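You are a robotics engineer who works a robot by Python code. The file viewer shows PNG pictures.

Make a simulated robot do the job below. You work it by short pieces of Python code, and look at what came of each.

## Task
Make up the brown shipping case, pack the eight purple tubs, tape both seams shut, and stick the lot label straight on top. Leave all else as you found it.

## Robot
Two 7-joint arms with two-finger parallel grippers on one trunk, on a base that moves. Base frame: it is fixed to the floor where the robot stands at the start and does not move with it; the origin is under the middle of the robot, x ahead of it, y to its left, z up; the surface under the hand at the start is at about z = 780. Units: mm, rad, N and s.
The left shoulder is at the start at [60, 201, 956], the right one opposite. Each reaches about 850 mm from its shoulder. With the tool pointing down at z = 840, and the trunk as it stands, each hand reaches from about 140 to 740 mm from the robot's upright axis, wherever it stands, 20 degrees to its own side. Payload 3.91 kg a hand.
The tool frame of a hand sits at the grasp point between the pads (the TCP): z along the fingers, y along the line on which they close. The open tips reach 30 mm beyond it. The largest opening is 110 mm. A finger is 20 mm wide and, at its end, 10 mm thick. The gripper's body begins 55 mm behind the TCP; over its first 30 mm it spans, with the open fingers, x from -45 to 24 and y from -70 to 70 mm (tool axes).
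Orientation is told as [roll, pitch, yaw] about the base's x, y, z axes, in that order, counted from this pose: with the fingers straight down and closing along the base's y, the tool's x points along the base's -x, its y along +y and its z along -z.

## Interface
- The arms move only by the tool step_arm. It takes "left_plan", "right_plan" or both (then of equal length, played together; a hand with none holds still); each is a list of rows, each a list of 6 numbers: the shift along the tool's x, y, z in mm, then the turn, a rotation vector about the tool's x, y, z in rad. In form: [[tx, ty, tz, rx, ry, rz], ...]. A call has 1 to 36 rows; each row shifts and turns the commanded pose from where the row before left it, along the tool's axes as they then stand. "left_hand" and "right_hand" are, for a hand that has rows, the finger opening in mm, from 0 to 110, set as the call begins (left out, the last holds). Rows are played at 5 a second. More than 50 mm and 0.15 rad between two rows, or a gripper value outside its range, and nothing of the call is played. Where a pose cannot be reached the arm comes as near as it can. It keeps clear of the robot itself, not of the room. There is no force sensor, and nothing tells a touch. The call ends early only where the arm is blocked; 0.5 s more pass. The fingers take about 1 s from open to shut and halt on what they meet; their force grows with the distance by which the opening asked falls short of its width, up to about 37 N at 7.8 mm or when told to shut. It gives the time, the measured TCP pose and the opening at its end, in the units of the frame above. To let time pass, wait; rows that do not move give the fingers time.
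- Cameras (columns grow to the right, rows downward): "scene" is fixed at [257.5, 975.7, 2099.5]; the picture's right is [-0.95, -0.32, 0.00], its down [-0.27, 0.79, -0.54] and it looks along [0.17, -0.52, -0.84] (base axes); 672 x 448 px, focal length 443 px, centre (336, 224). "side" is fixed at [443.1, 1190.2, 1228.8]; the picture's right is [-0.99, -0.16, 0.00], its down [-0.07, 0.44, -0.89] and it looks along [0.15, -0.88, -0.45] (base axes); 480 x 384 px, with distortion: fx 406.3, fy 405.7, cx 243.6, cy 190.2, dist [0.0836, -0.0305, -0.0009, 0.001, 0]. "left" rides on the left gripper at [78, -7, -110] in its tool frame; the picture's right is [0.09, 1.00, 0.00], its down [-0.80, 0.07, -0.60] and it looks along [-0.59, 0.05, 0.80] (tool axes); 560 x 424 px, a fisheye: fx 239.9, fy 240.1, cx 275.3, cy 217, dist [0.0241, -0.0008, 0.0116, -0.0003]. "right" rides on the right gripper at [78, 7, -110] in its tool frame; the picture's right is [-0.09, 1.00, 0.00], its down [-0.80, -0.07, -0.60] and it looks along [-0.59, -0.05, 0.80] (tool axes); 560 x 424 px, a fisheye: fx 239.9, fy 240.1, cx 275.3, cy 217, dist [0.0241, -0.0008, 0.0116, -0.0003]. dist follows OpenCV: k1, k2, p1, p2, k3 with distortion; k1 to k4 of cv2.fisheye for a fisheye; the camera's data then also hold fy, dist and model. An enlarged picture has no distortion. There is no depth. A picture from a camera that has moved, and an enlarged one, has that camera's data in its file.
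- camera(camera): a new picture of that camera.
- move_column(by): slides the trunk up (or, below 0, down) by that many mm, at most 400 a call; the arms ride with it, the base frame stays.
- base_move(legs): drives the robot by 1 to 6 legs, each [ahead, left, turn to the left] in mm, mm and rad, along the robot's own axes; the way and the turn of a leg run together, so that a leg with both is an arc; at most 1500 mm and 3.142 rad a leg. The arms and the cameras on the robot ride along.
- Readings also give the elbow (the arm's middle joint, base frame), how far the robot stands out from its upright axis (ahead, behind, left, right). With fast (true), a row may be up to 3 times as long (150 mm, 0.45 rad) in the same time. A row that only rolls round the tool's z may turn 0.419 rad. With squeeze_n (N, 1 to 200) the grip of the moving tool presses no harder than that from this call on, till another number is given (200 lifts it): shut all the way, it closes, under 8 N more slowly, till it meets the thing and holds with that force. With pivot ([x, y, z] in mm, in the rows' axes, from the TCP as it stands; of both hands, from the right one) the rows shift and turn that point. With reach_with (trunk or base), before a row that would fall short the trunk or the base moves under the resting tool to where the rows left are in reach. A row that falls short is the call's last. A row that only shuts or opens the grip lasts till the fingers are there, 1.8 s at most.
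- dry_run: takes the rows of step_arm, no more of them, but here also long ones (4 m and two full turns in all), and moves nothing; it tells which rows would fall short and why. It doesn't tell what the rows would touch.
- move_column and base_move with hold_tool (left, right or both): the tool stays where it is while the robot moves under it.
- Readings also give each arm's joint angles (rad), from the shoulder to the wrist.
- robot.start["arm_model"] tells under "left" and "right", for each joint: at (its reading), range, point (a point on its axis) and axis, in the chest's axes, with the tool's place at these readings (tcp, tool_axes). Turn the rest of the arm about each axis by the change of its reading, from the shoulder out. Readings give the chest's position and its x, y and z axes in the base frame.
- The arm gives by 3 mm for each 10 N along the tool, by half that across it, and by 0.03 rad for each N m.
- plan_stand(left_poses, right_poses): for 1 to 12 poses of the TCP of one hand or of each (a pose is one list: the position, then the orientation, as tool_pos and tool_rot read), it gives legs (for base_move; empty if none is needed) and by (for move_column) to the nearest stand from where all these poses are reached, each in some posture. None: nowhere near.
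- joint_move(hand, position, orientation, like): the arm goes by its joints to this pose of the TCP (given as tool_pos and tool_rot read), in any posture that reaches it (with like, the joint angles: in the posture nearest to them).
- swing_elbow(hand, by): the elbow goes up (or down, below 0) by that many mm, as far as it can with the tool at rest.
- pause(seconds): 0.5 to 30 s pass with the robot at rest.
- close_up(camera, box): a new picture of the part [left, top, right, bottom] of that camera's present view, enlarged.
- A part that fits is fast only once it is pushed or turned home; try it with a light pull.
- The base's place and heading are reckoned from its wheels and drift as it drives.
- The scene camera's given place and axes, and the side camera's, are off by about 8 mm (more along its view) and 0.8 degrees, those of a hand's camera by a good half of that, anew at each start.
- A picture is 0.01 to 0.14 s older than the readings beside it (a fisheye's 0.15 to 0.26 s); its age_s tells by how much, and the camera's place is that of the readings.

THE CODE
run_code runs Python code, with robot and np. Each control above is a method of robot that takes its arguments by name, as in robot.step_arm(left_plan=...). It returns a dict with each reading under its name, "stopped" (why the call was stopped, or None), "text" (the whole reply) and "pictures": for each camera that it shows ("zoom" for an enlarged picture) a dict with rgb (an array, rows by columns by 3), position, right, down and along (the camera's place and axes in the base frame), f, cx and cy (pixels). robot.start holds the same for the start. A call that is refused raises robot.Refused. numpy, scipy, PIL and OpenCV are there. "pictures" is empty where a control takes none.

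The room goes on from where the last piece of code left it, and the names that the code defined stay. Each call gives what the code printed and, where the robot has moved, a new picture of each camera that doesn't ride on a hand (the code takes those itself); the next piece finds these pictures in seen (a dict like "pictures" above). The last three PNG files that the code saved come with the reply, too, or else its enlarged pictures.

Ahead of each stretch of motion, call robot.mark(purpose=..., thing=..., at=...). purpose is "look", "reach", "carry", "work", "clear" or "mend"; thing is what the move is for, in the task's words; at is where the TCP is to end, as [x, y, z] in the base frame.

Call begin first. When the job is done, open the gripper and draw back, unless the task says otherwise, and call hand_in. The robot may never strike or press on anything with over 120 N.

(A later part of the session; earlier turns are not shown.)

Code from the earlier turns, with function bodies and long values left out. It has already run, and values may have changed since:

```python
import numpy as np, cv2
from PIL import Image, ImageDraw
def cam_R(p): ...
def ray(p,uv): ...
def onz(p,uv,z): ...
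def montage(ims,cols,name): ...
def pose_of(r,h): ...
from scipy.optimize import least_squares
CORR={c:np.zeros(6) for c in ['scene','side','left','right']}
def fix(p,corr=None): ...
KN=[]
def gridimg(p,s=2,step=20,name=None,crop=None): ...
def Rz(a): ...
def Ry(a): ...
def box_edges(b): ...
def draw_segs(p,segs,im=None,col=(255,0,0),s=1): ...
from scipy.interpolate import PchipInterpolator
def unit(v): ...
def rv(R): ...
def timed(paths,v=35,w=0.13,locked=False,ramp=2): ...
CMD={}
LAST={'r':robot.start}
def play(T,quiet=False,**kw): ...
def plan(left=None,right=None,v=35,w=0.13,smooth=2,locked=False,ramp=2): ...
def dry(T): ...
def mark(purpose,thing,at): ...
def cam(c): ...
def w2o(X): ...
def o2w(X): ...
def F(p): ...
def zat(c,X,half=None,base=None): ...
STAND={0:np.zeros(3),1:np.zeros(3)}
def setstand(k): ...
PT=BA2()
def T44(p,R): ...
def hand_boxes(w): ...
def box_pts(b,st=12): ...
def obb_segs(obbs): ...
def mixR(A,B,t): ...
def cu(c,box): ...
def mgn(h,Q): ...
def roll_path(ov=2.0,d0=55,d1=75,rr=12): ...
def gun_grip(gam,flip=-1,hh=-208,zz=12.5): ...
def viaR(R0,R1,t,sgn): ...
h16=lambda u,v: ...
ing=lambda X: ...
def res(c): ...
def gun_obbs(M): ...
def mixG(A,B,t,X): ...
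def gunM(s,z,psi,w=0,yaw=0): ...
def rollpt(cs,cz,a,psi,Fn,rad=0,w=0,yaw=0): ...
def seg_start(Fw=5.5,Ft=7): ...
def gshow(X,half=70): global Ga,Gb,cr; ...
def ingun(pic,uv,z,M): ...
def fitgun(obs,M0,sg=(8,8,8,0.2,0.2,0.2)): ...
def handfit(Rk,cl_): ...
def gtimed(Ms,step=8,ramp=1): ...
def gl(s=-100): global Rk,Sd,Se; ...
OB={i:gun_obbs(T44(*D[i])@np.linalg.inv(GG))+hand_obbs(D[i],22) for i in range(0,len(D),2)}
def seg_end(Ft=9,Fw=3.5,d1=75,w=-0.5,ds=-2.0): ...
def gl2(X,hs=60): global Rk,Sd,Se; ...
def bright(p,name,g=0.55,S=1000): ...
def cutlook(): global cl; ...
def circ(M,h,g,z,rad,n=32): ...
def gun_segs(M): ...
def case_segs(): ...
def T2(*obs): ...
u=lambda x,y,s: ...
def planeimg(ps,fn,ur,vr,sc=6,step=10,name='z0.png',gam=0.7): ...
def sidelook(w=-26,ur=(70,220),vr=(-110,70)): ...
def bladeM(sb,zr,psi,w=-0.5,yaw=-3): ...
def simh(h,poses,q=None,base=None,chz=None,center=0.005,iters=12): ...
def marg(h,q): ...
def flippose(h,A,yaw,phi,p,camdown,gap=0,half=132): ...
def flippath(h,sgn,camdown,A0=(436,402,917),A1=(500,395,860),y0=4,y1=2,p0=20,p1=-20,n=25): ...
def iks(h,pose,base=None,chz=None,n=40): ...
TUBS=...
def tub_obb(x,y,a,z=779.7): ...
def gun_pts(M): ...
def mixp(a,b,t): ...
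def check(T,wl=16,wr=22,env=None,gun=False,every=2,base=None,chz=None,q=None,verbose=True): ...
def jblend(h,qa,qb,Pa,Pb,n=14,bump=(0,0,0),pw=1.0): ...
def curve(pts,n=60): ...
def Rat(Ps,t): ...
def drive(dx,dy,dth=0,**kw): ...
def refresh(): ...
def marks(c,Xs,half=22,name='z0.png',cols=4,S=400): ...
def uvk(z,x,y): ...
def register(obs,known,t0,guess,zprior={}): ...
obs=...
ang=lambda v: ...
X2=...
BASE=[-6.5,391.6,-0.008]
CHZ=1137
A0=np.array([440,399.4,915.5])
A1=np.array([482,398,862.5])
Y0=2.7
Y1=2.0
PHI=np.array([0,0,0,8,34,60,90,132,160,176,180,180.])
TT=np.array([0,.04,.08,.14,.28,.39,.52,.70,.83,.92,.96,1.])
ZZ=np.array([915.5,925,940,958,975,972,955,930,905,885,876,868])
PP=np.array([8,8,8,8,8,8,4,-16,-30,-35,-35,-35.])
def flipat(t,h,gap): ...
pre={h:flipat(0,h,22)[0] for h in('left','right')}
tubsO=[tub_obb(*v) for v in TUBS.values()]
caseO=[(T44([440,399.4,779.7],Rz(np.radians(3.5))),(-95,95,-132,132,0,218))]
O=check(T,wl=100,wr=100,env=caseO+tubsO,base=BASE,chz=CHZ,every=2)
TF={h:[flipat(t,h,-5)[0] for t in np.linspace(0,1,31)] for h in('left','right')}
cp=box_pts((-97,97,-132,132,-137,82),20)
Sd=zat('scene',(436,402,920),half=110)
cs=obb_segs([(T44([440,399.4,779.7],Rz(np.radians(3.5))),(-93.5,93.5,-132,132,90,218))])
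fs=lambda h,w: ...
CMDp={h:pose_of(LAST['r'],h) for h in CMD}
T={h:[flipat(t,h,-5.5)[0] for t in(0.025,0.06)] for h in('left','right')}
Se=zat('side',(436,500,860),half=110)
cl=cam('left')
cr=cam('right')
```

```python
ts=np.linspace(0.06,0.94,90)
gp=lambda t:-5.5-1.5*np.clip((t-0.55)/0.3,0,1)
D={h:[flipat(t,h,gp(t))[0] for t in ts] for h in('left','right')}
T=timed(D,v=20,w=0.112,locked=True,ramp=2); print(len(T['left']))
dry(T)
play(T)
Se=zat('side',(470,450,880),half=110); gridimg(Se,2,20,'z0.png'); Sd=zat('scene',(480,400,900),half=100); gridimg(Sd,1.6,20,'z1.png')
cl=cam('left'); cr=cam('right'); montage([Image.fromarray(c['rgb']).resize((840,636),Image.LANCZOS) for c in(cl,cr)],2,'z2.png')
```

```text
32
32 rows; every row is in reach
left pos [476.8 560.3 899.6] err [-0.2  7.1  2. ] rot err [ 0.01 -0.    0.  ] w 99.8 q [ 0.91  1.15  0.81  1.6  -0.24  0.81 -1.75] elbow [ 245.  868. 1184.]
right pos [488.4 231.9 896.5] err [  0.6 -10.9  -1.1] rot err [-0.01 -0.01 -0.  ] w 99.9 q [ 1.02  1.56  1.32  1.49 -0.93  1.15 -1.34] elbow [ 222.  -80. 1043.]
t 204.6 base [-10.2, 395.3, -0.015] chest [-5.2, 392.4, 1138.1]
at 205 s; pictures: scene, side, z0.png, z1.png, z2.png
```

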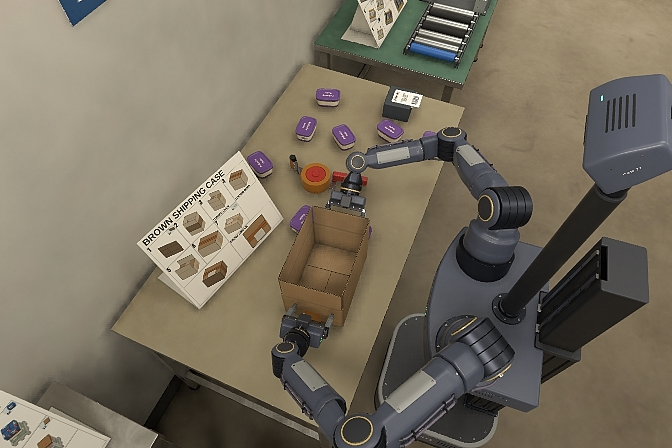

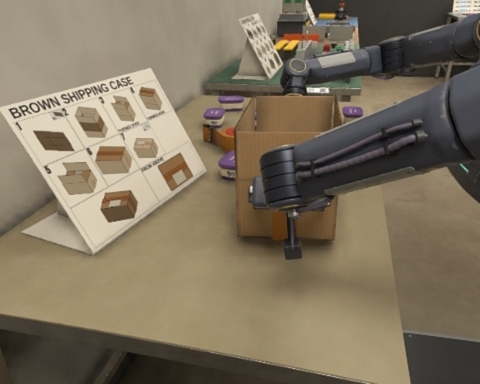

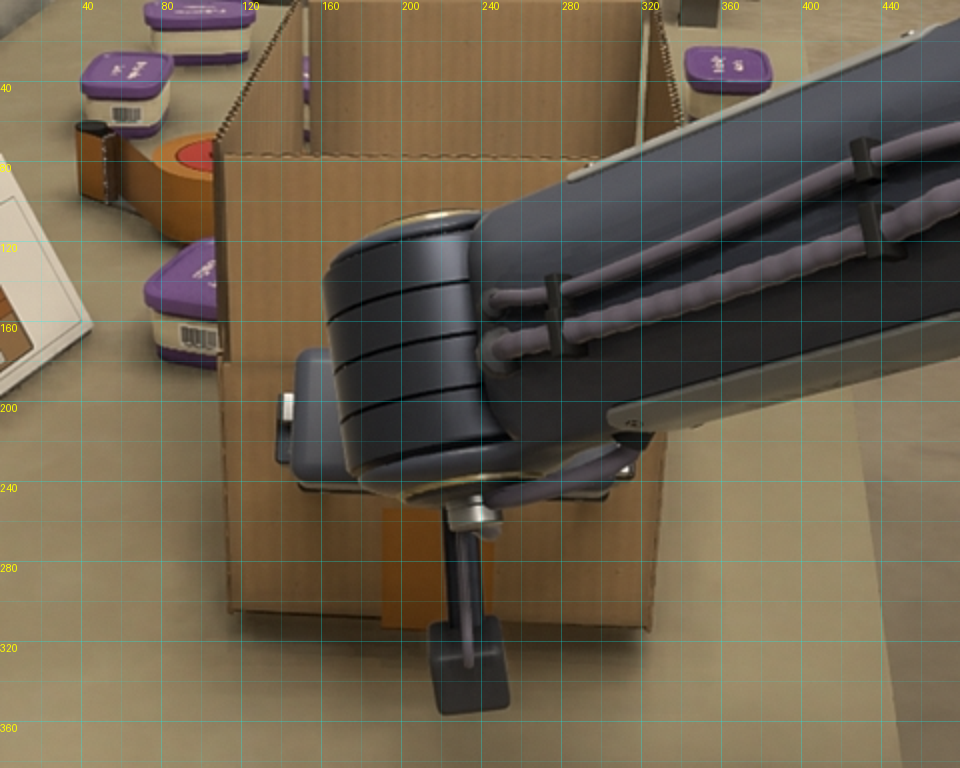

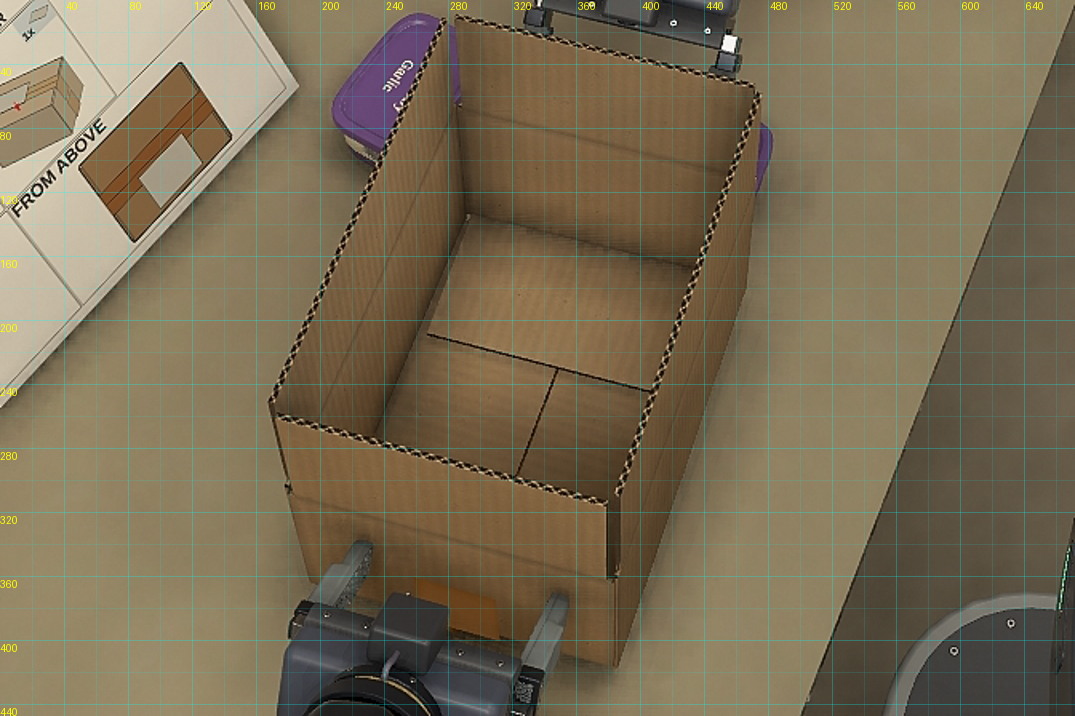

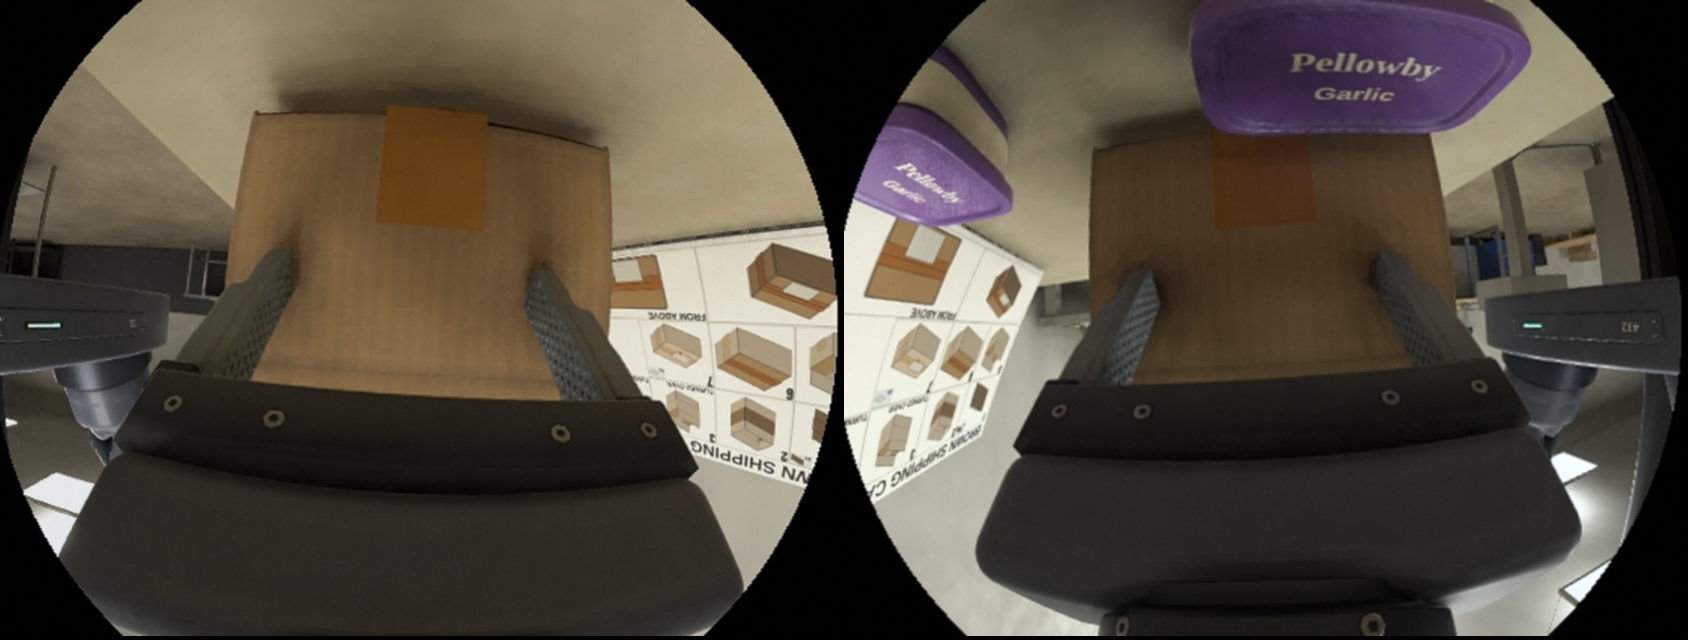

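```python
for n_,o_ in(('LNb',[(Sd,u(617,666,1.6)),(Se,u(652,630,2)),(cl,u(254,113,1.5))]),('LFb',[(Se,u(229,612,2)),(cl,u(608,149,1.5))]),('LFtop',[(Sd,u(271,402,1.6)),(Se,u(216,143,2))])):
    print(n_,T2(*o_))
```

```text
LNb (array([391.28, 523.33, 800.77]), [1.4, 1.0, 2.4])
LFb (array([576.63, 528.3 , 795.21]), [1.6, 1.6])
LFtop (array([ 580.14,  520.69, 1011.98]), [0.1, 0.1])
at 205 s; pictures: none, as the robot has not moved
```

```python
zc=float(PchipInterpolator(TT,ZZ)(0.94)); print(zc)
def endpose(h,A,gap,p=-35): return flippose(h,A,2.0,-180,p,False,gap=gap)
A2=np.array([502,409,zc-17.5])
seq=[((489,402,zc-1),-7),((498,407,zc-5),-7),((502,409,zc-11),-7),(A2+[0,0,2],-7),(A2,-7),(A2,-2),(A2+[0,0,1],8),(A2+[0,0,5],18)]
mark('carry','shipping case, set upright',endpose('right',A2,0)[0])
play({h:[endpose(h,a,g) for a,g in seq] for h in('left','right')})
Sd=zat('scene',(500,405,900),half=90); gridimg(Sd,1.6,20,'z1.png')
Su=cu('side',[0,280,240,384]); bright(Su,'z0.png',0.5,1000); Sv=cu('scene',[110,330,370,448]); bright(Sv,'z2.png',0.5,1000); print(Su['rgb'].shape,Sv['rgb'].shape)
```

```text
880.4399201185097
left pos [496.1 590.  888.4] err [0.4 0.8 3.3] rot err [-0. -0. -0.] w 99.7 q [ 0.93  1.2   0.82  1.48 -0.24  0.91 -1.82] elbow [ 245.  873. 1164.]
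right pos [507.2 229.  885.7] err [-1.1  0.2  0.6] rot err [-0.  0.  0.] w 99.9 q [ 1.    1.59  1.33  1.4  -0.92  1.18 -1.4 ] elbow [ 231.  -75. 1033.]
t 206.7 base [-10.2, 395.3, -0.015] chest [-6.0, 392.4, 1135.6]
(384, 480, 3) (448, 672, 3)
at 207 s; pictures: scene, side, z1.png, z0.png, z2.png
```

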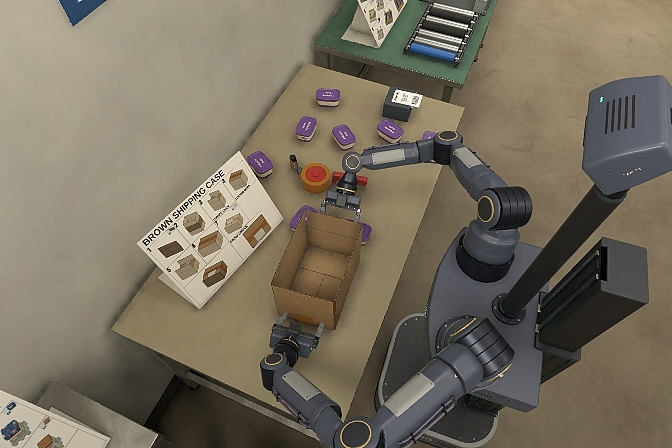

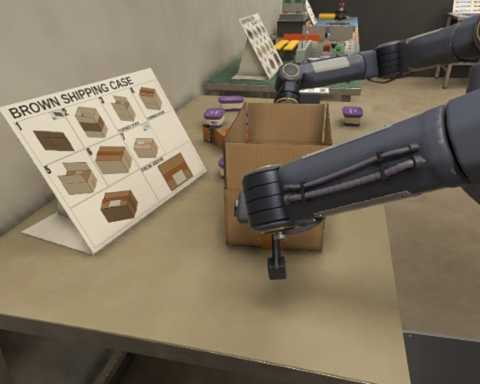

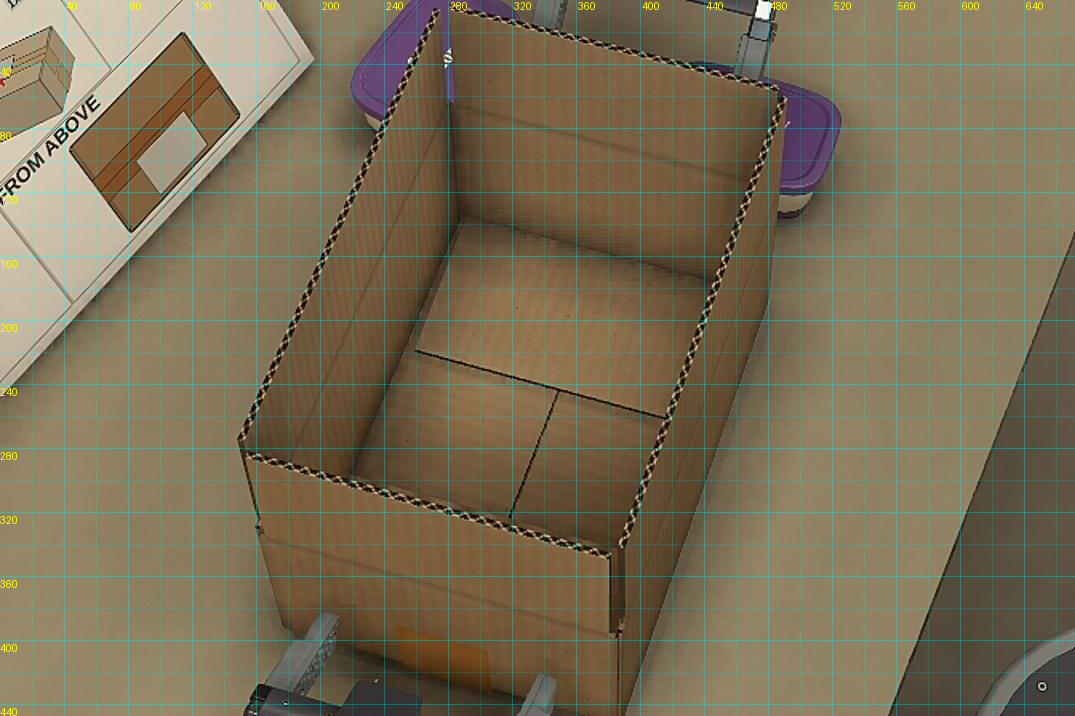

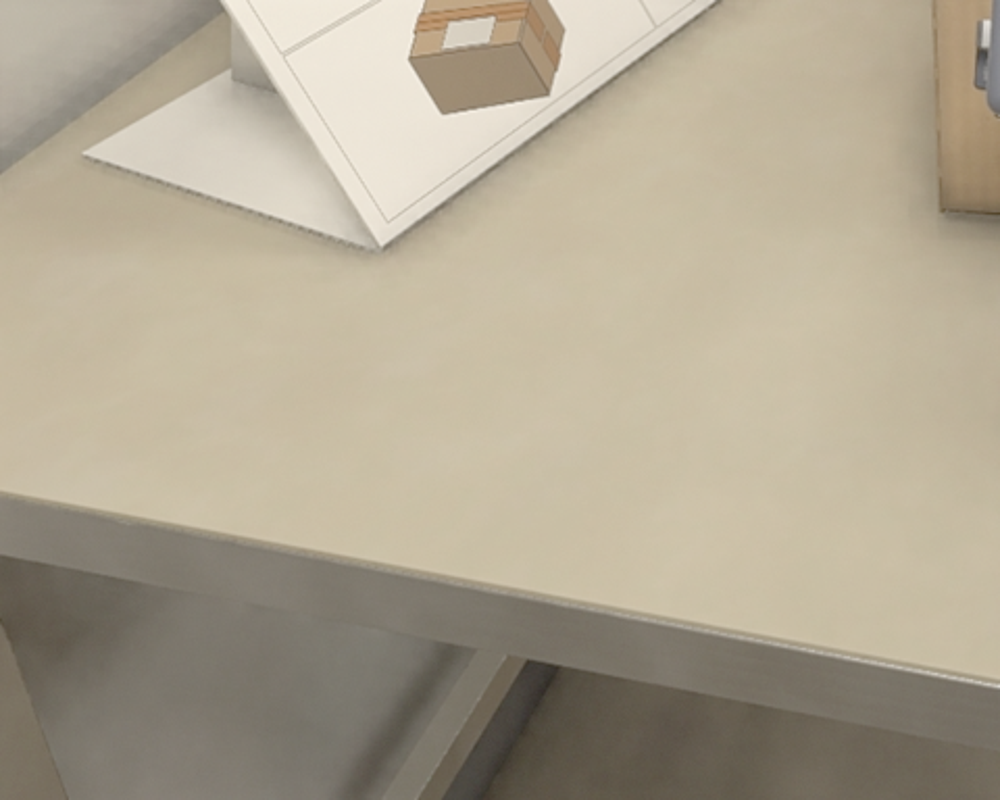

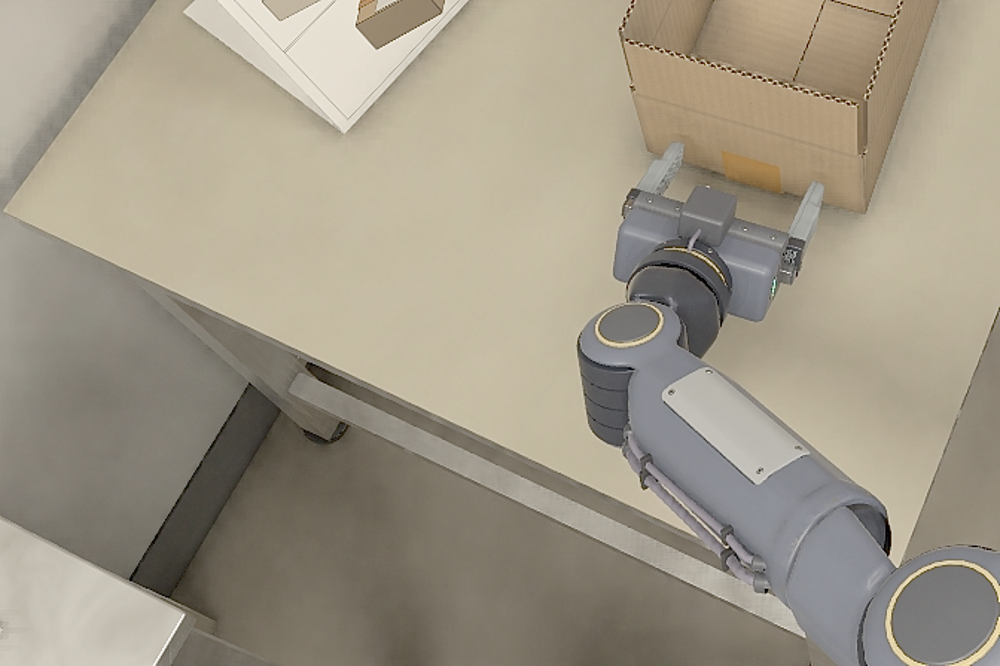

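```python
Sd=zat('scene',(500,405,920),half=105); Se=zat('side',(500,420,950),half=80)
gridimg(Sd,2,20,'z0.png'); gridimg(Se,2.4,20,'z1.png')
Pr=pose_of(LAST['r'],'right'); Pl=pose_of(LAST['r'],'left')
tf=lambda P,v:P[0]+P[1]@np.array(v,float)
FL=marks('left',[tf(Pl,(5,-50,25)),tf(Pl,(5,50,25))],30,'z2.png',2); a_=Image.open('z2.png').copy()
FR=marks('right',[tf(Pr,(5,-50,25)),tf(Pr,(5,50,25))],30,'z2.png',2); b_=Image.open('z2.png').copy()
ims=[]
for Z,P,w_ in((FL,Pl,99.7),(FR,Pr,99.9)):
    for z in Z:
        zz=dict(z); zz['rgb']=(255*(np.asarray(z['rgb'])/255.)**0.5).astype(np.uint8)
        ims.append(draw_segs(F(zz),[(tf(P,a),tf(P,b)) for bx in hand_boxes(w_)[:4] for a,b in box_edges(bx)],s=1))
montage(ims,2,'z2.png')
```

```text
left 0 pred 216 210
left 1 pred 186 211
right 0 pred 213 206
right 1 pred 188 213
at 207 s; pictures: z0.png, z1.png, z2.png
```

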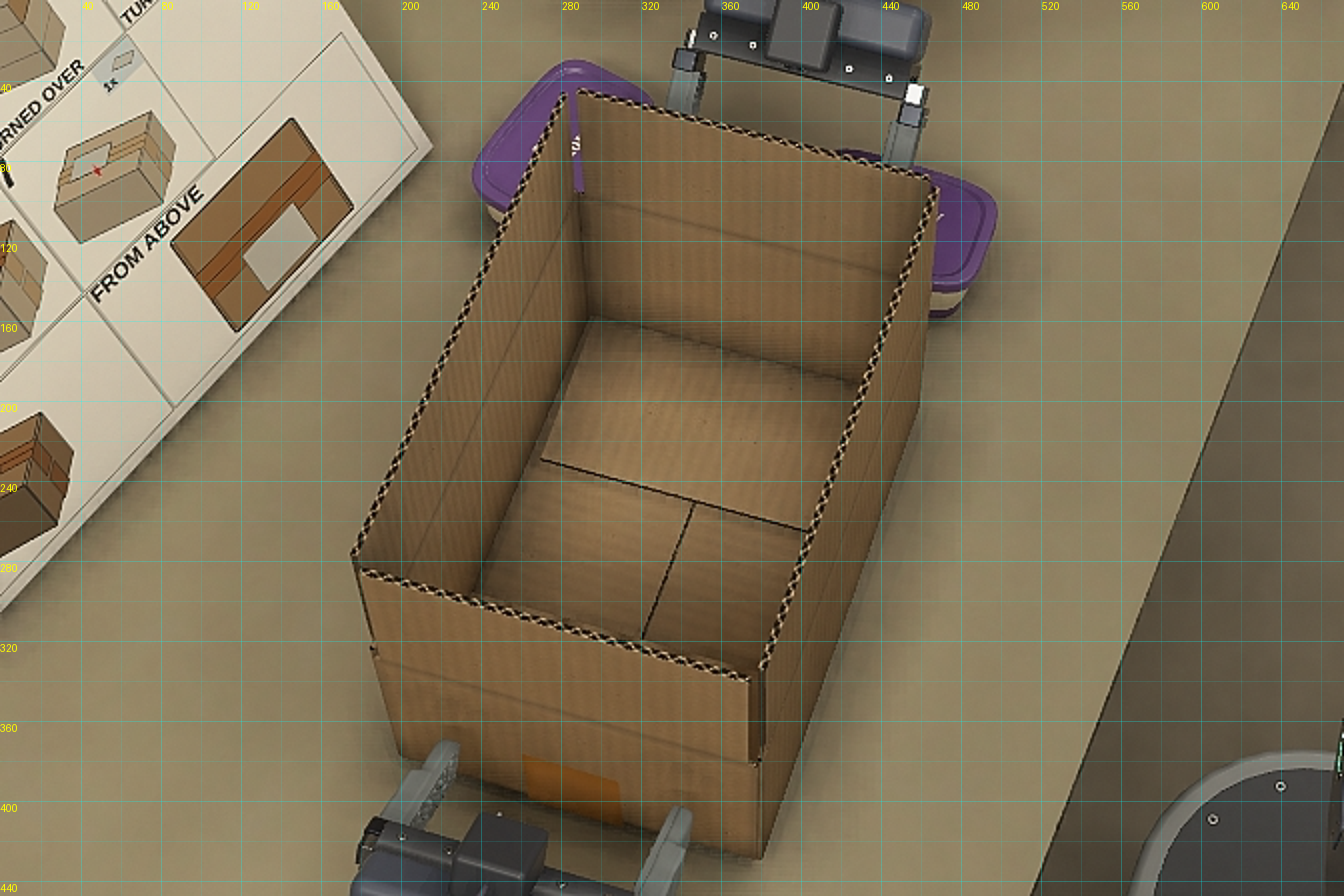

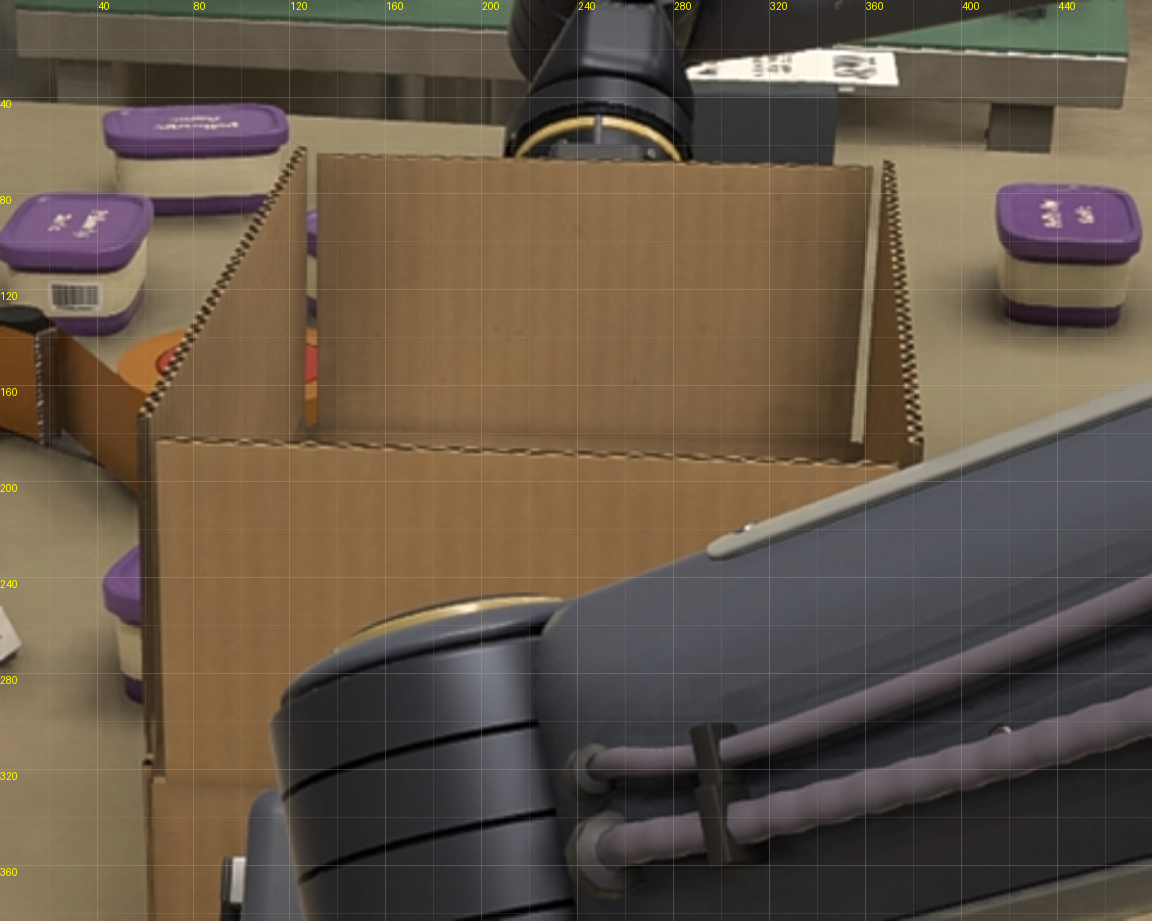

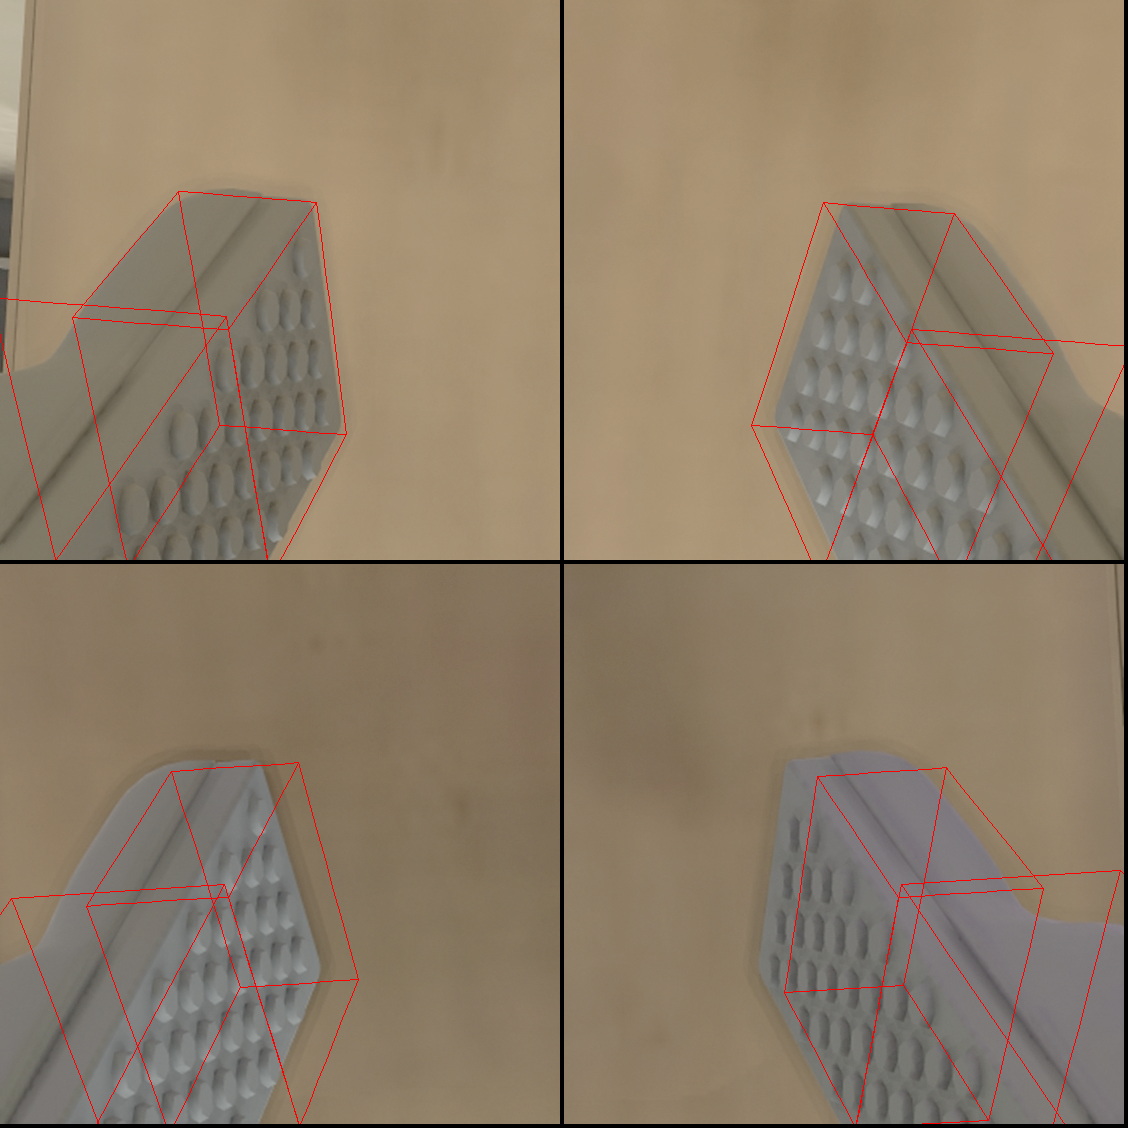

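```python
S_={'farL':((354,555),(145,414)),'farR':((565,95),(302,148)),'leftF':((361,572),(157,440)),'leftN':((750,679),(897,465)),'nearL':((762,668),(917,440)),'nearR':((935,187),(887,162)),'rightN':((930,178),(873,168)),'rightF':((579,92),(318,155))}
FT={}
for k,(a,b) in S_.items():
    FT[k],e=T2((Sd,u(*a,2)),(Se,u(*b,2.4))); print(k,FT[k].round(1),e)
print('hinge LF',T2((Sd,u(373,651,2)),(Se,u(148,762,2.4))), 'slot RF',T2((Sd,u(580,193,2)),(Se,u(312,425,2.4))))
for n_,p_,z_ in(('LNb',(763,859),780),('LFb',(402,757),780),('inRF',(590,317),787.5),('minorF',(542,460),787.5),('minorN',(808,531),787.5),('seam1',(694,505),783.6),('seam2',(643,637),783.6),('RNb',(920,402),780),('hingeLN',(757,763),908)): print(n_,onz(F(Sd),u(*p_,2),z_).round(1))
FTOBS=[(FR[0],(10,-50.5,30),(258,196)),(FR[0],(-10,-50.5,30),(322,404)),(FR[1],(10,50.5,30),(223,196)),(FR[1],(-10,50.5,30),(193,404)),
(FL[0],(10,-50.4,30),(313,203)),(FL[0],(-10,-50.4,30),(342,428)),(FL[1],(10,50.4,30),(279,206)),(FL[1],(-10,50.4,30),(209,420))]
print([(o[0]['cam'],o[1],o[0]['stand']) for o in OB]); print([(o[0]['cam'],np.round(o[1])) for o in KN])
def toolcam(p):
    """tool pose that belongs to a plain hand-camera picture"""
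    h=p['cam']; sg=1 if h=='right' else -1
    p0=robot.start['pictures'][h]; P0=pose_of(robot.start,h); Rc=cam_R(p0)@P0[1]
    return Rc
for h in('left','right'):
    p0=robot.start['pictures'].get(h); print(h,p0 is not None)
    c=cam(h); P=pose_of(LAST['r'],h); print((cam_R(c)@P[1]).round(4).tolist(),P[1].T@(np.array(c['position'])-P[0]))
```

```text
farL [596.5 535.3 998.5] [0.0, 0.0]
farR [596.  283.6 997.8] [0.3, 0.3]
leftF [592.4 539.8 993.7] [0.4, 0.4]
leftN [419.9 533.1 993.6] [0.3, 0.3]
nearL [415.9 528.9 998.4] [0.1, 0.1]
nearR [415.7 277.3 997.7] [0.1, 0.1]
rightN [419.6 271.  994.1] [0.1, 0.1]
rightF [591.6 277.6 994.1] [0.5, 0.5]
hinge LF (array([596.89, 540.36, 908.56]), [0.4, 0.4]) slot RF (array([594.62, 278.29, 904.58]), [0.4, 0.4])
LNb [412.9 532.9 780. ]
LFb [596.5 540.2 780. ]
inRF [594.2 281.7 787.5]
minorF [588.  369.8 787.5]
minorN [445.  364.5 787.5]
seam1 [505.6 367.3 783.6]
seam2 [505.7 444.6 783.6]
RNb [413.2 270.7 780. ]
hingeLN [415.5 535.4 908. ]
Traceback (most recent call last):
  File "code190", line 9, in <module>
    print([(o[0]['cam'],o[1],o[0]['stand']) for o in OB]); print([(o[0]['cam'],np.round(o[1])) for o in KN])
            ~^^^
TypeError: 'int' object is not subscriptable
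at 207 s; pictures: none, as the robot has not moved
```

```python
print(OB[0] if not isinstance(OB[0],tuple) else [(o[0]['cam'],o[1],o[0].get('stand')) for o in OB if isinstance(o,tuple)])
print(type(KN[0]),len(KN[0]))
cl=cam('left'); cr=cam('right')
for h,c in(('left',cl),('right',cr)):
    P=pose_of(LAST['r'],h); print(h,(cam_R(c)@P[1]).round(4).tolist(),P[1].T@(np.array(c['position'])-P[0]))
montage([Image.fromarray((255*(np.asarray(c['rgb'])/255.)**0.7).astype(np.uint8)).resize((840,636),Image.LANCZOS) for c in(cl,cr)],2,'z2.png')
ML=marks('left',[w2o(PT['cardLo']),w2o(PT['cardLi']),(596.5,540.2,781.5),(412.9,532.9,781.5),(596.9,540.4,908.5),(415.5,535.4,908)],25,'z0.png',3)
MR=marks('right',[w2o(PT['cardRo']),w2o(PT['cardRi']),w2o(PT['cardLo']),(596.5,278,781.5),(413.2,270.7,781.5),(594.6,276,905)],25,'z1.png',3)
```

```text
[(array([[   0.02,    0.03,   -1.  ,  435.93],
       [  -0.44,   -0.9 ,   -0.04,  413.83],
       [  -0.9 ,    0.44,    0.  , 1006.48],
       [   0.  ,    0.  ,    0.  ,    1.  ]]), (-12, 12, -12, 12, -26, 26)), (array([[   0.02,    0.03,   -1.  ,  435.93],
       [  -0.44,   -0.9 ,   -0.04,  413.83],
       [  -0.9 ,    0.44,    0.  , 1006.48],
       [   0.  ,    0.  ,    0.  ,    1.  ]]), (-158, -51, 8, 115, -26, 25)), (array([[   0.02,    0.03,   -1.  ,  435.93],
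       [  -0.44,   -0.9 ,   -0.04,  413.83],
       [  -0.9 ,    0.44,    0.  , 1006.48],
       [   0.  ,    0.  ,    0.  ,    1.  ]]), (-119, -91, 47, 76, 25, 30)), (array([[   0.02,    0.03,   -1.  ,  435.93],
       [  -0.44,   -0.9 ,   -0.04,  413.83],
       [  -0.9 ,    0.44,    0.  , 1006.48],
       [   0.  ,    0.  ,    0.  ,    1.  ]]), (-293, -167, 22, 44, -16, 18)), (array([[   0.02,    0.03,   -1.  ,  435.93],
       [  -0.44,   -0.9 ,   -0.04,  413.83],
       [  -0.9 ,    0.44,    0.  , 1006.48],
       [   0.  ,    0.  ,    0.  ,    1.  ]]), (-179, -60, 10, 70, -31, -27)), (array([[   0.02,    0.03,   -1.  ,  435.93],
       [  -0.44,   -0.9 ,   -0.04,  413.83],
       [  -0.9 ,    0.44,    0.  , 1006.48],
       [   0.  ,    0.  ,    0.  ,    1.  ]]), (-60, 0, -5, 35, -31, -27)), (array([[   0.02,    0.03,   -1.  ,  435.93],
       [  -0.44,   -0.9 ,   -0.04,  413.83],
       [  -0.9 ,    0.44,    0.  , 1006.48],
       [   0.  ,    0.  ,    0.  ,    1.  ]]), (-22, -10, 15, 27, -26, 26)), (array([[  -0.67,   -0.03,    0.74,  424.55],
       [  -0.34,    0.9 ,   -0.27,  478.65],
       [  -0.66,   -0.44,   -0.62, 1211.68],
       [   0.  ,    0.  ,    0.  ,    1.  ]]), (-10, 10, 11.0, 21.0, 10, 30)), (array([[  -0.67,   -0.03,    0.74,  424.55],
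       [  -0.34,    0.9 ,   -0.27,  478.65],
       [  -0.66,   -0.44,   -0.62, 1211.68],
       [   0.  ,    0.  ,    0.  ,    1.  ]]), (-10, 10, -21.0, -11.0, 10, 30)), (array([[  -0.67,   -0.03,    0.74,  424.55],
       [  -0.34,    0.9 ,   -0.27,  478.65],
       [  -0.66,   -0.44,   -0.62, 1211.68],
       [   0.  ,    0.  ,    0.  ,    1.  ]]), (-11, 11, 11.0, 26.0, -55, 10)), (array([[  -0.67,   -0.03,    0.74,  424.55],
       [  -0.34,    0.9 ,   -0.27,  478.65],
       [  -0.66,   -0.44,   -0.62, 1211.68],
       [   0.  ,    0.  ,    0.  ,    1.  ]]), (-11, 11, -26.0, -11.0, -55, 10)), (array([[  -0.67,   -0.03,    0.74,  424.55],
       [  -0.34,    0.9 ,   -0.27,  478.65],
       [  -0.66,   -0.44,   -0.62, 1211.68],
       [   0.  ,    0.  ,    0.  ,    1.  ]]), (-24, 24, -60, 60, -108, -55)), (array([[  -0.67,   -0.03,    0.74,  424.55],
       [  -0.34,    0.9 ,   -0.27,  478.65],
       [  -0.66,   -0.44,   -0.62, 1211.68],
       [   0.  ,    0.  ,    0.  ,    1.  ]]), (-45, -24, -22, 22, -105, -60)), (array([[  -0.67,   -0.03,    0.74,  424.55],
       [  -0.34,    0.9 ,   -0.27,  478.65],
       [  -0.66,   -0.44,   -0.62, 1211.68],
       [   0.  ,    0.  ,    0.  ,    1.  ]]), (-38, 38, -38, 38, -170, -108)), (array([[  -0.67,   -0.03,    0.74,  424.55],
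       [  -0.34,    0.9 ,   -0.27,  478.65],
       [  -0.66,   -0.44,   -0.62, 1211.68],
       [   0.  ,    0.  ,    0.  ,    1.  ]]), (62, 100, -22, 22, -140, -98)), (array([[  -0.67,   -0.03,    0.74,  424.55],
       [  -0.34,    0.9 ,   -0.27,  478.65],
       [  -0.66,   -0.44,   -0.62, 1211.68],
       [   0.  ,    0.  ,    0.  ,    1.  ]]), (35, 70, -8, 8, -150, -125)), (array([[  -0.67,   -0.03,    0.74,  424.55],
       [  -0.34,    0.9 ,   -0.27,  478.65],
       [  -0.66,   -0.44,   -0.62, 1211.68],
       [   0.  ,    0.  ,    0.  ,    1.  ]]), (-42, 42, -42, 42, -245, -170))]
<class 'tuple'> 4
left [[0.0888, 0.996, -0.0025], [-0.8013, 0.0699, -0.5942], [-0.5917, 0.0548, 0.8043]] [  77.95   -6.43 -110.82]
right [[-0.0856, 0.9963, 0.0032], [-0.8013, -0.067, -0.5945], [-0.5921, -0.0534, 0.8041]] [  79.49    6.87 -109.68]
left 0 pred 490 331
left 1 pred 450 341
left 2 pred 179 219
left 3 pred 216 221
left 4 pred 188 189
left 5 pred 210 198
right 0 pred 74 334
right 1 pred 88 343
right 2 pred 219 213
right 3 pred 216 222
right 4 pred 179 221
right 5 pred 210 190
at 207 s; pictures: z2.png, z0.png, z1.png
```

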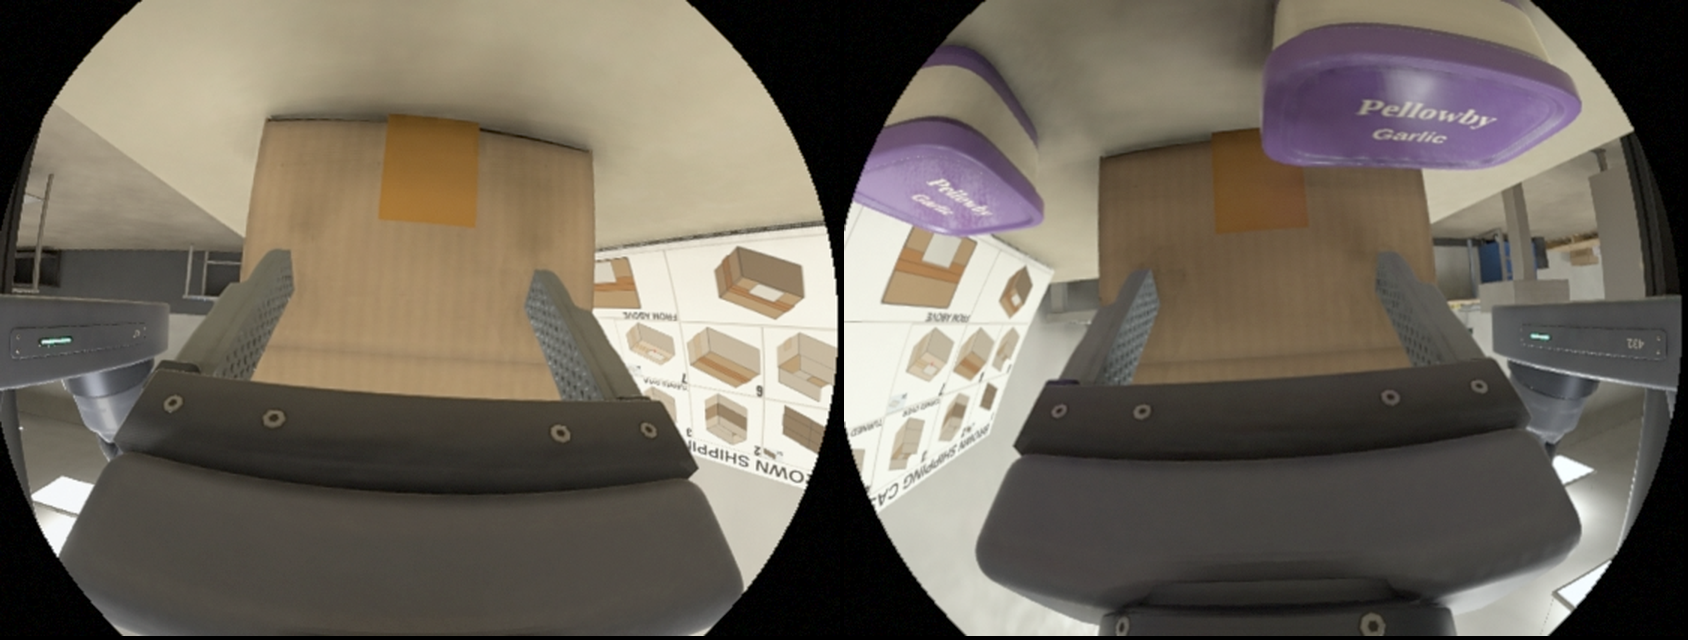

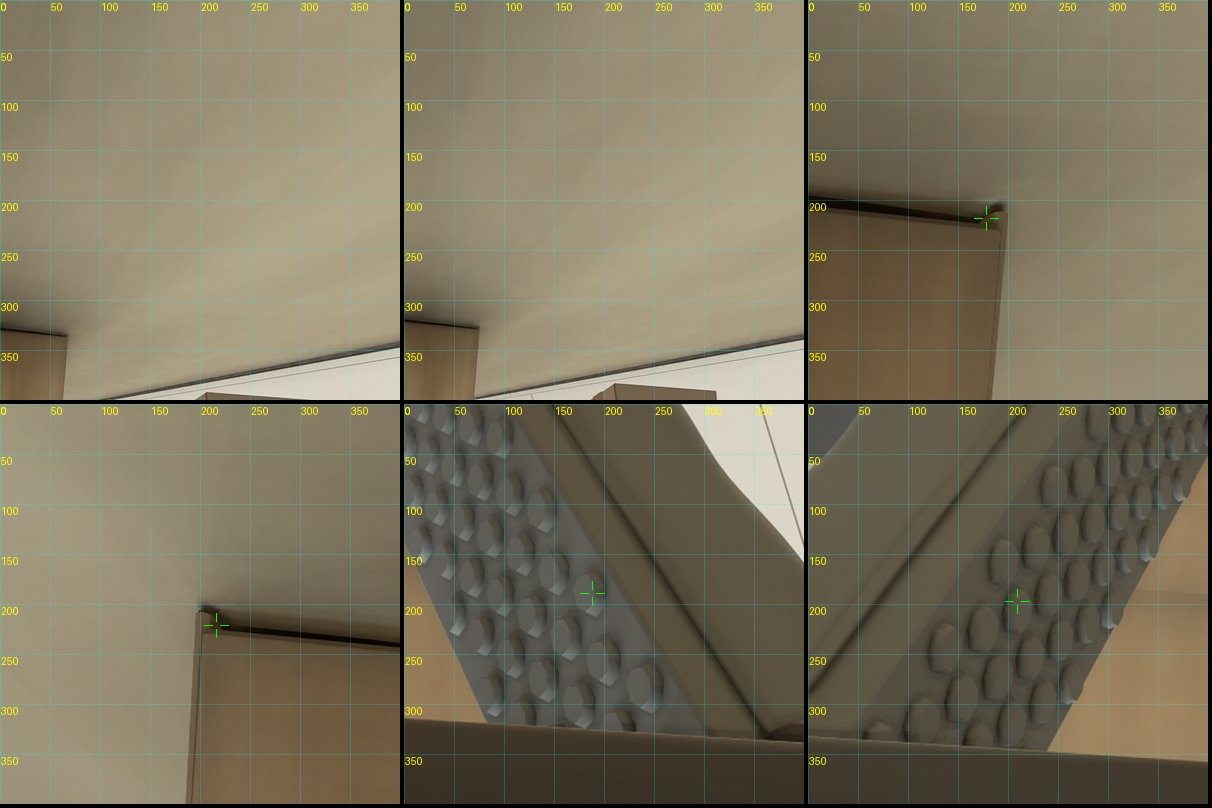

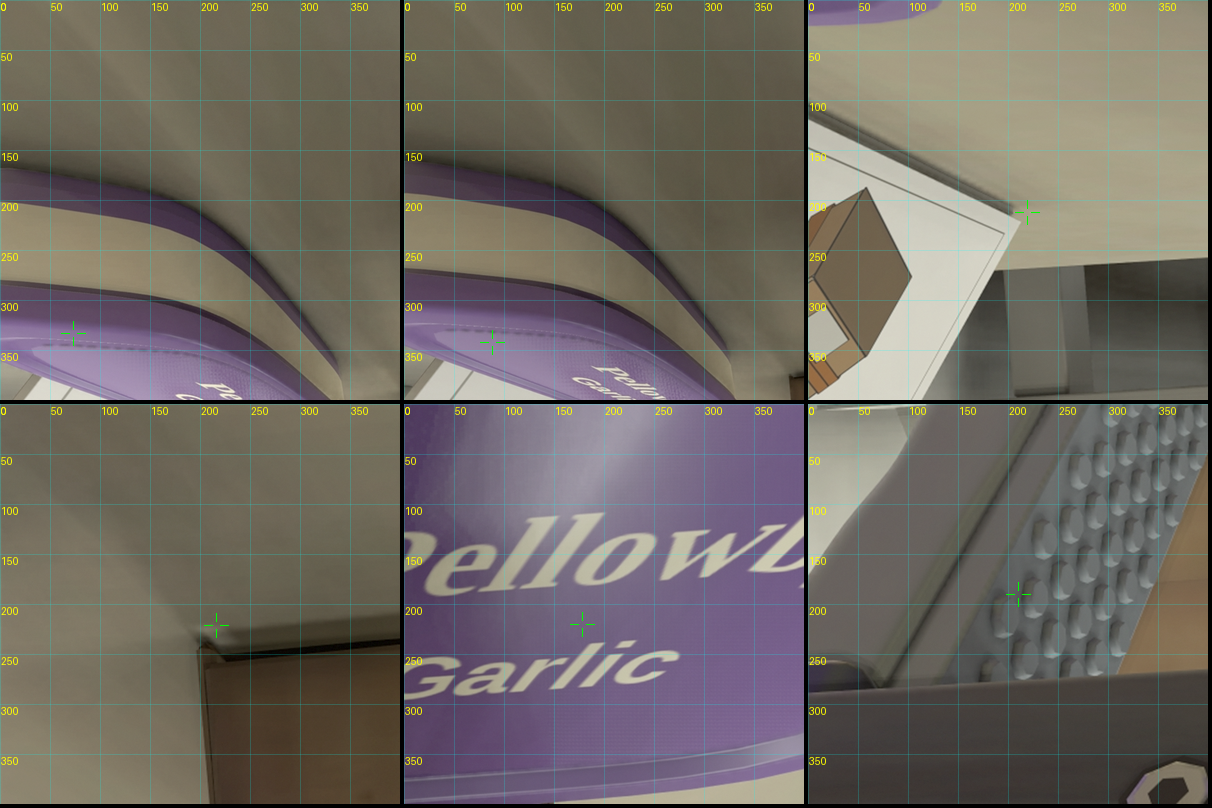

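```python
def Rc_nom(h):
    sg=1 if h=='right' else -1; al=unit([-78,-7*sg,106]); ri=unit([-7*sg,78,0]); return np.stack([ri,np.cross(al,ri),al]),np.array([78,7*sg,-110.])
def ptool(p):
    Rc,o=Rc_nom(p['cam']); R=cam_R(p).T@Rc; return np.array(p['position'])-R@o,R
print(ptool(cr)[0],pose_of(LAST['r'],'right')[0],rv(ptool(cr)[1]@pose_of(LAST['r'],'right')[1].T)*1000, np.abs(cam_R(FR[0])-cam_R(cr)).max())
HOB=[]   # (pic, world name, uv, stand, rest)
for p,n_,uv in obs:
    if p['cam'] in('left','right'): HOB.append((p,n_,uv,2,'A'))
HOB+=[(MR[2],'cardLo',uvk(MR[2],213,222),2,'B'),(MR[3],'RFb',uvk(MR[3],203,243),2,'B'),(ML[2],'LFb',uvk(ML[2],191,208),2,'B'),(ML[3],'LNb',uvk(ML[3],204,206),2,'B')]
WP={k:(X2[k],np.array([1.0,1.0,0.7])) for k in X2}
WP.update({k:(PT[k],np.array([0.8,0.8,0.8])) for k in('cardLo','cardRo')})
WP.update({'RFb':(o2w([596.6,280.2,781.6]),np.array([1.2,1.2,0.5])),'LFb':(o2w([596.8,539.5,781.6]),np.array([1.2,1.2,0.5])),'LNb':(o2w([413.6,532.5,781.6]),np.array([1.2,1.2,0.5]))})
CORR0={k:v.copy() for k,v in CORR.items()}
def calib(verbose=True):
    names=sorted({o[1] for o in HOB}); stands=sorted({o[3] for o in HOB}); rests=sorted({(o[4],o[0]['cam']) for o in HOB})
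    x0=np.concatenate([CORR['left'],CORR['right']]+[STAND[k] for k in stands]+[np.zeros(6*len(rests))]+[WP[n][0] for n in names]); i2=12+3*len(stands); i3=i2+6*len(rests)
    def un(x): return {'left':x[:6],'right':x[6:12]},{k:x[12+3*i:15+3*i] for i,k in enumerate(stands)},{k:x[i2+6*i:i2+6*i+6] for i,k in enumerate(rests)},{n:x[i3+3*i:i3+3*i+3] for i,n in enumerate(names)}
    def res(x,det=False):
        C_,S_,N_,X=un(x); r_=[]
        for p,n,uv,k,re in HOB:
            t=S_[k]; o,d=ray(fix(p,C_[p['cam']]+N_[re,p['cam']]),uv); v=Rz(t[2])@X[n]+[t[0],t[1],0]-o; e=v-d*(v@d); r_+=list(e/(0.3+0.0012*np.linalg.norm(v)))
            if det and np.linalg.norm(e)>0.8: print(p['cam'],re,n,e.round(1))
        for p,Xt,uv in FTOBS:
            P=ptool(p); o,d=ray(fix(p,C_[p['cam']]),uv); v=P[0]+P[1]@np.array(Xt,float)-o; e=v-d*(v@d); r_+=list(e/0.3)
            if det and np.linalg.norm(e)>0.3: print(p['cam'],Xt,(P[1].T@e).round(1))
        for c in C_: r_+=list(C_[c][:3]/np.array([3,3,8]))+list(C_[c][3:]/0.007)
        for k in rests: r_+=list(N_[k][:3]/1.0)+list(N_[k][3:]/0.002)
        for n in names: r_+=list((X[n]-WP[n][0])/WP[n][1])
        for k in stands: r_+=list((S_[k]-STAND[k])/np.array([15,15,0.015]))
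        return np.array(r_)
    s=least_squares(res,x0,x_scale='jac',max_nfev=30); res(s.x,verbose); C_,S_,N_,X=un(s.x)
    for c in C_: CORR[c]=C_[c]; print(c,C_[c][:3].round(1),np.degrees(C_[c][3:]).round(2))
    for k in stands: STAND[k]=S_[k]; print('stand',k,S_[k]*[1,1,1000])
    if verbose: print({k:v[:3].round(1).tolist() for k,v in N_.items()})
    return X
FTw={k:o2w(v) for k,v in FT.items()}
calib(); setstand(2)
```

```text
[507.4  228.41 884.33] [507.2 229.  885.7] [ 0.21 -4.89 -0.45] 0.0
left A cardRo [-0.2 -0.6  0.7]
right (10, -50.5, 30) [0.3 0.1 0.2]
right (-10, -50.5, 30) [-0.3  0.  -0.2]
right (10, 50.5, 30) [ 0.3 -0.1  0.2]
right (-10, 50.5, 30) [-0.3 -0.  -0.2]
left (10, -50.4, 30) [ 0.3 -0.1  0.1]
left (-10, -50.4, 30) [-0.3  0.1 -0.2]
left (10, 50.4, 30) [0.4 0.1 0.2]
left (-10, 50.4, 30) [-0.3 -0.1 -0.1]
left [ 0.2 -1.3 12.2] [ 0.05  0.07 -0.07]
right [-3.5  1.4  0.8] [-0.24 -0.01  0.22]
stand 2 [ 1.57  7.08 -9.75]
{('A', 'left'): [-0.1, 0.7, 0.6], ('A', 'right'): [0.1, -0.7, -0.2], ('B', 'left'): [-0.1, 0.1, 0.8], ('B', 'right'): [0.1, -0.2, -0.0]}
at 207 s; pictures: none, as the robot has not moved
```

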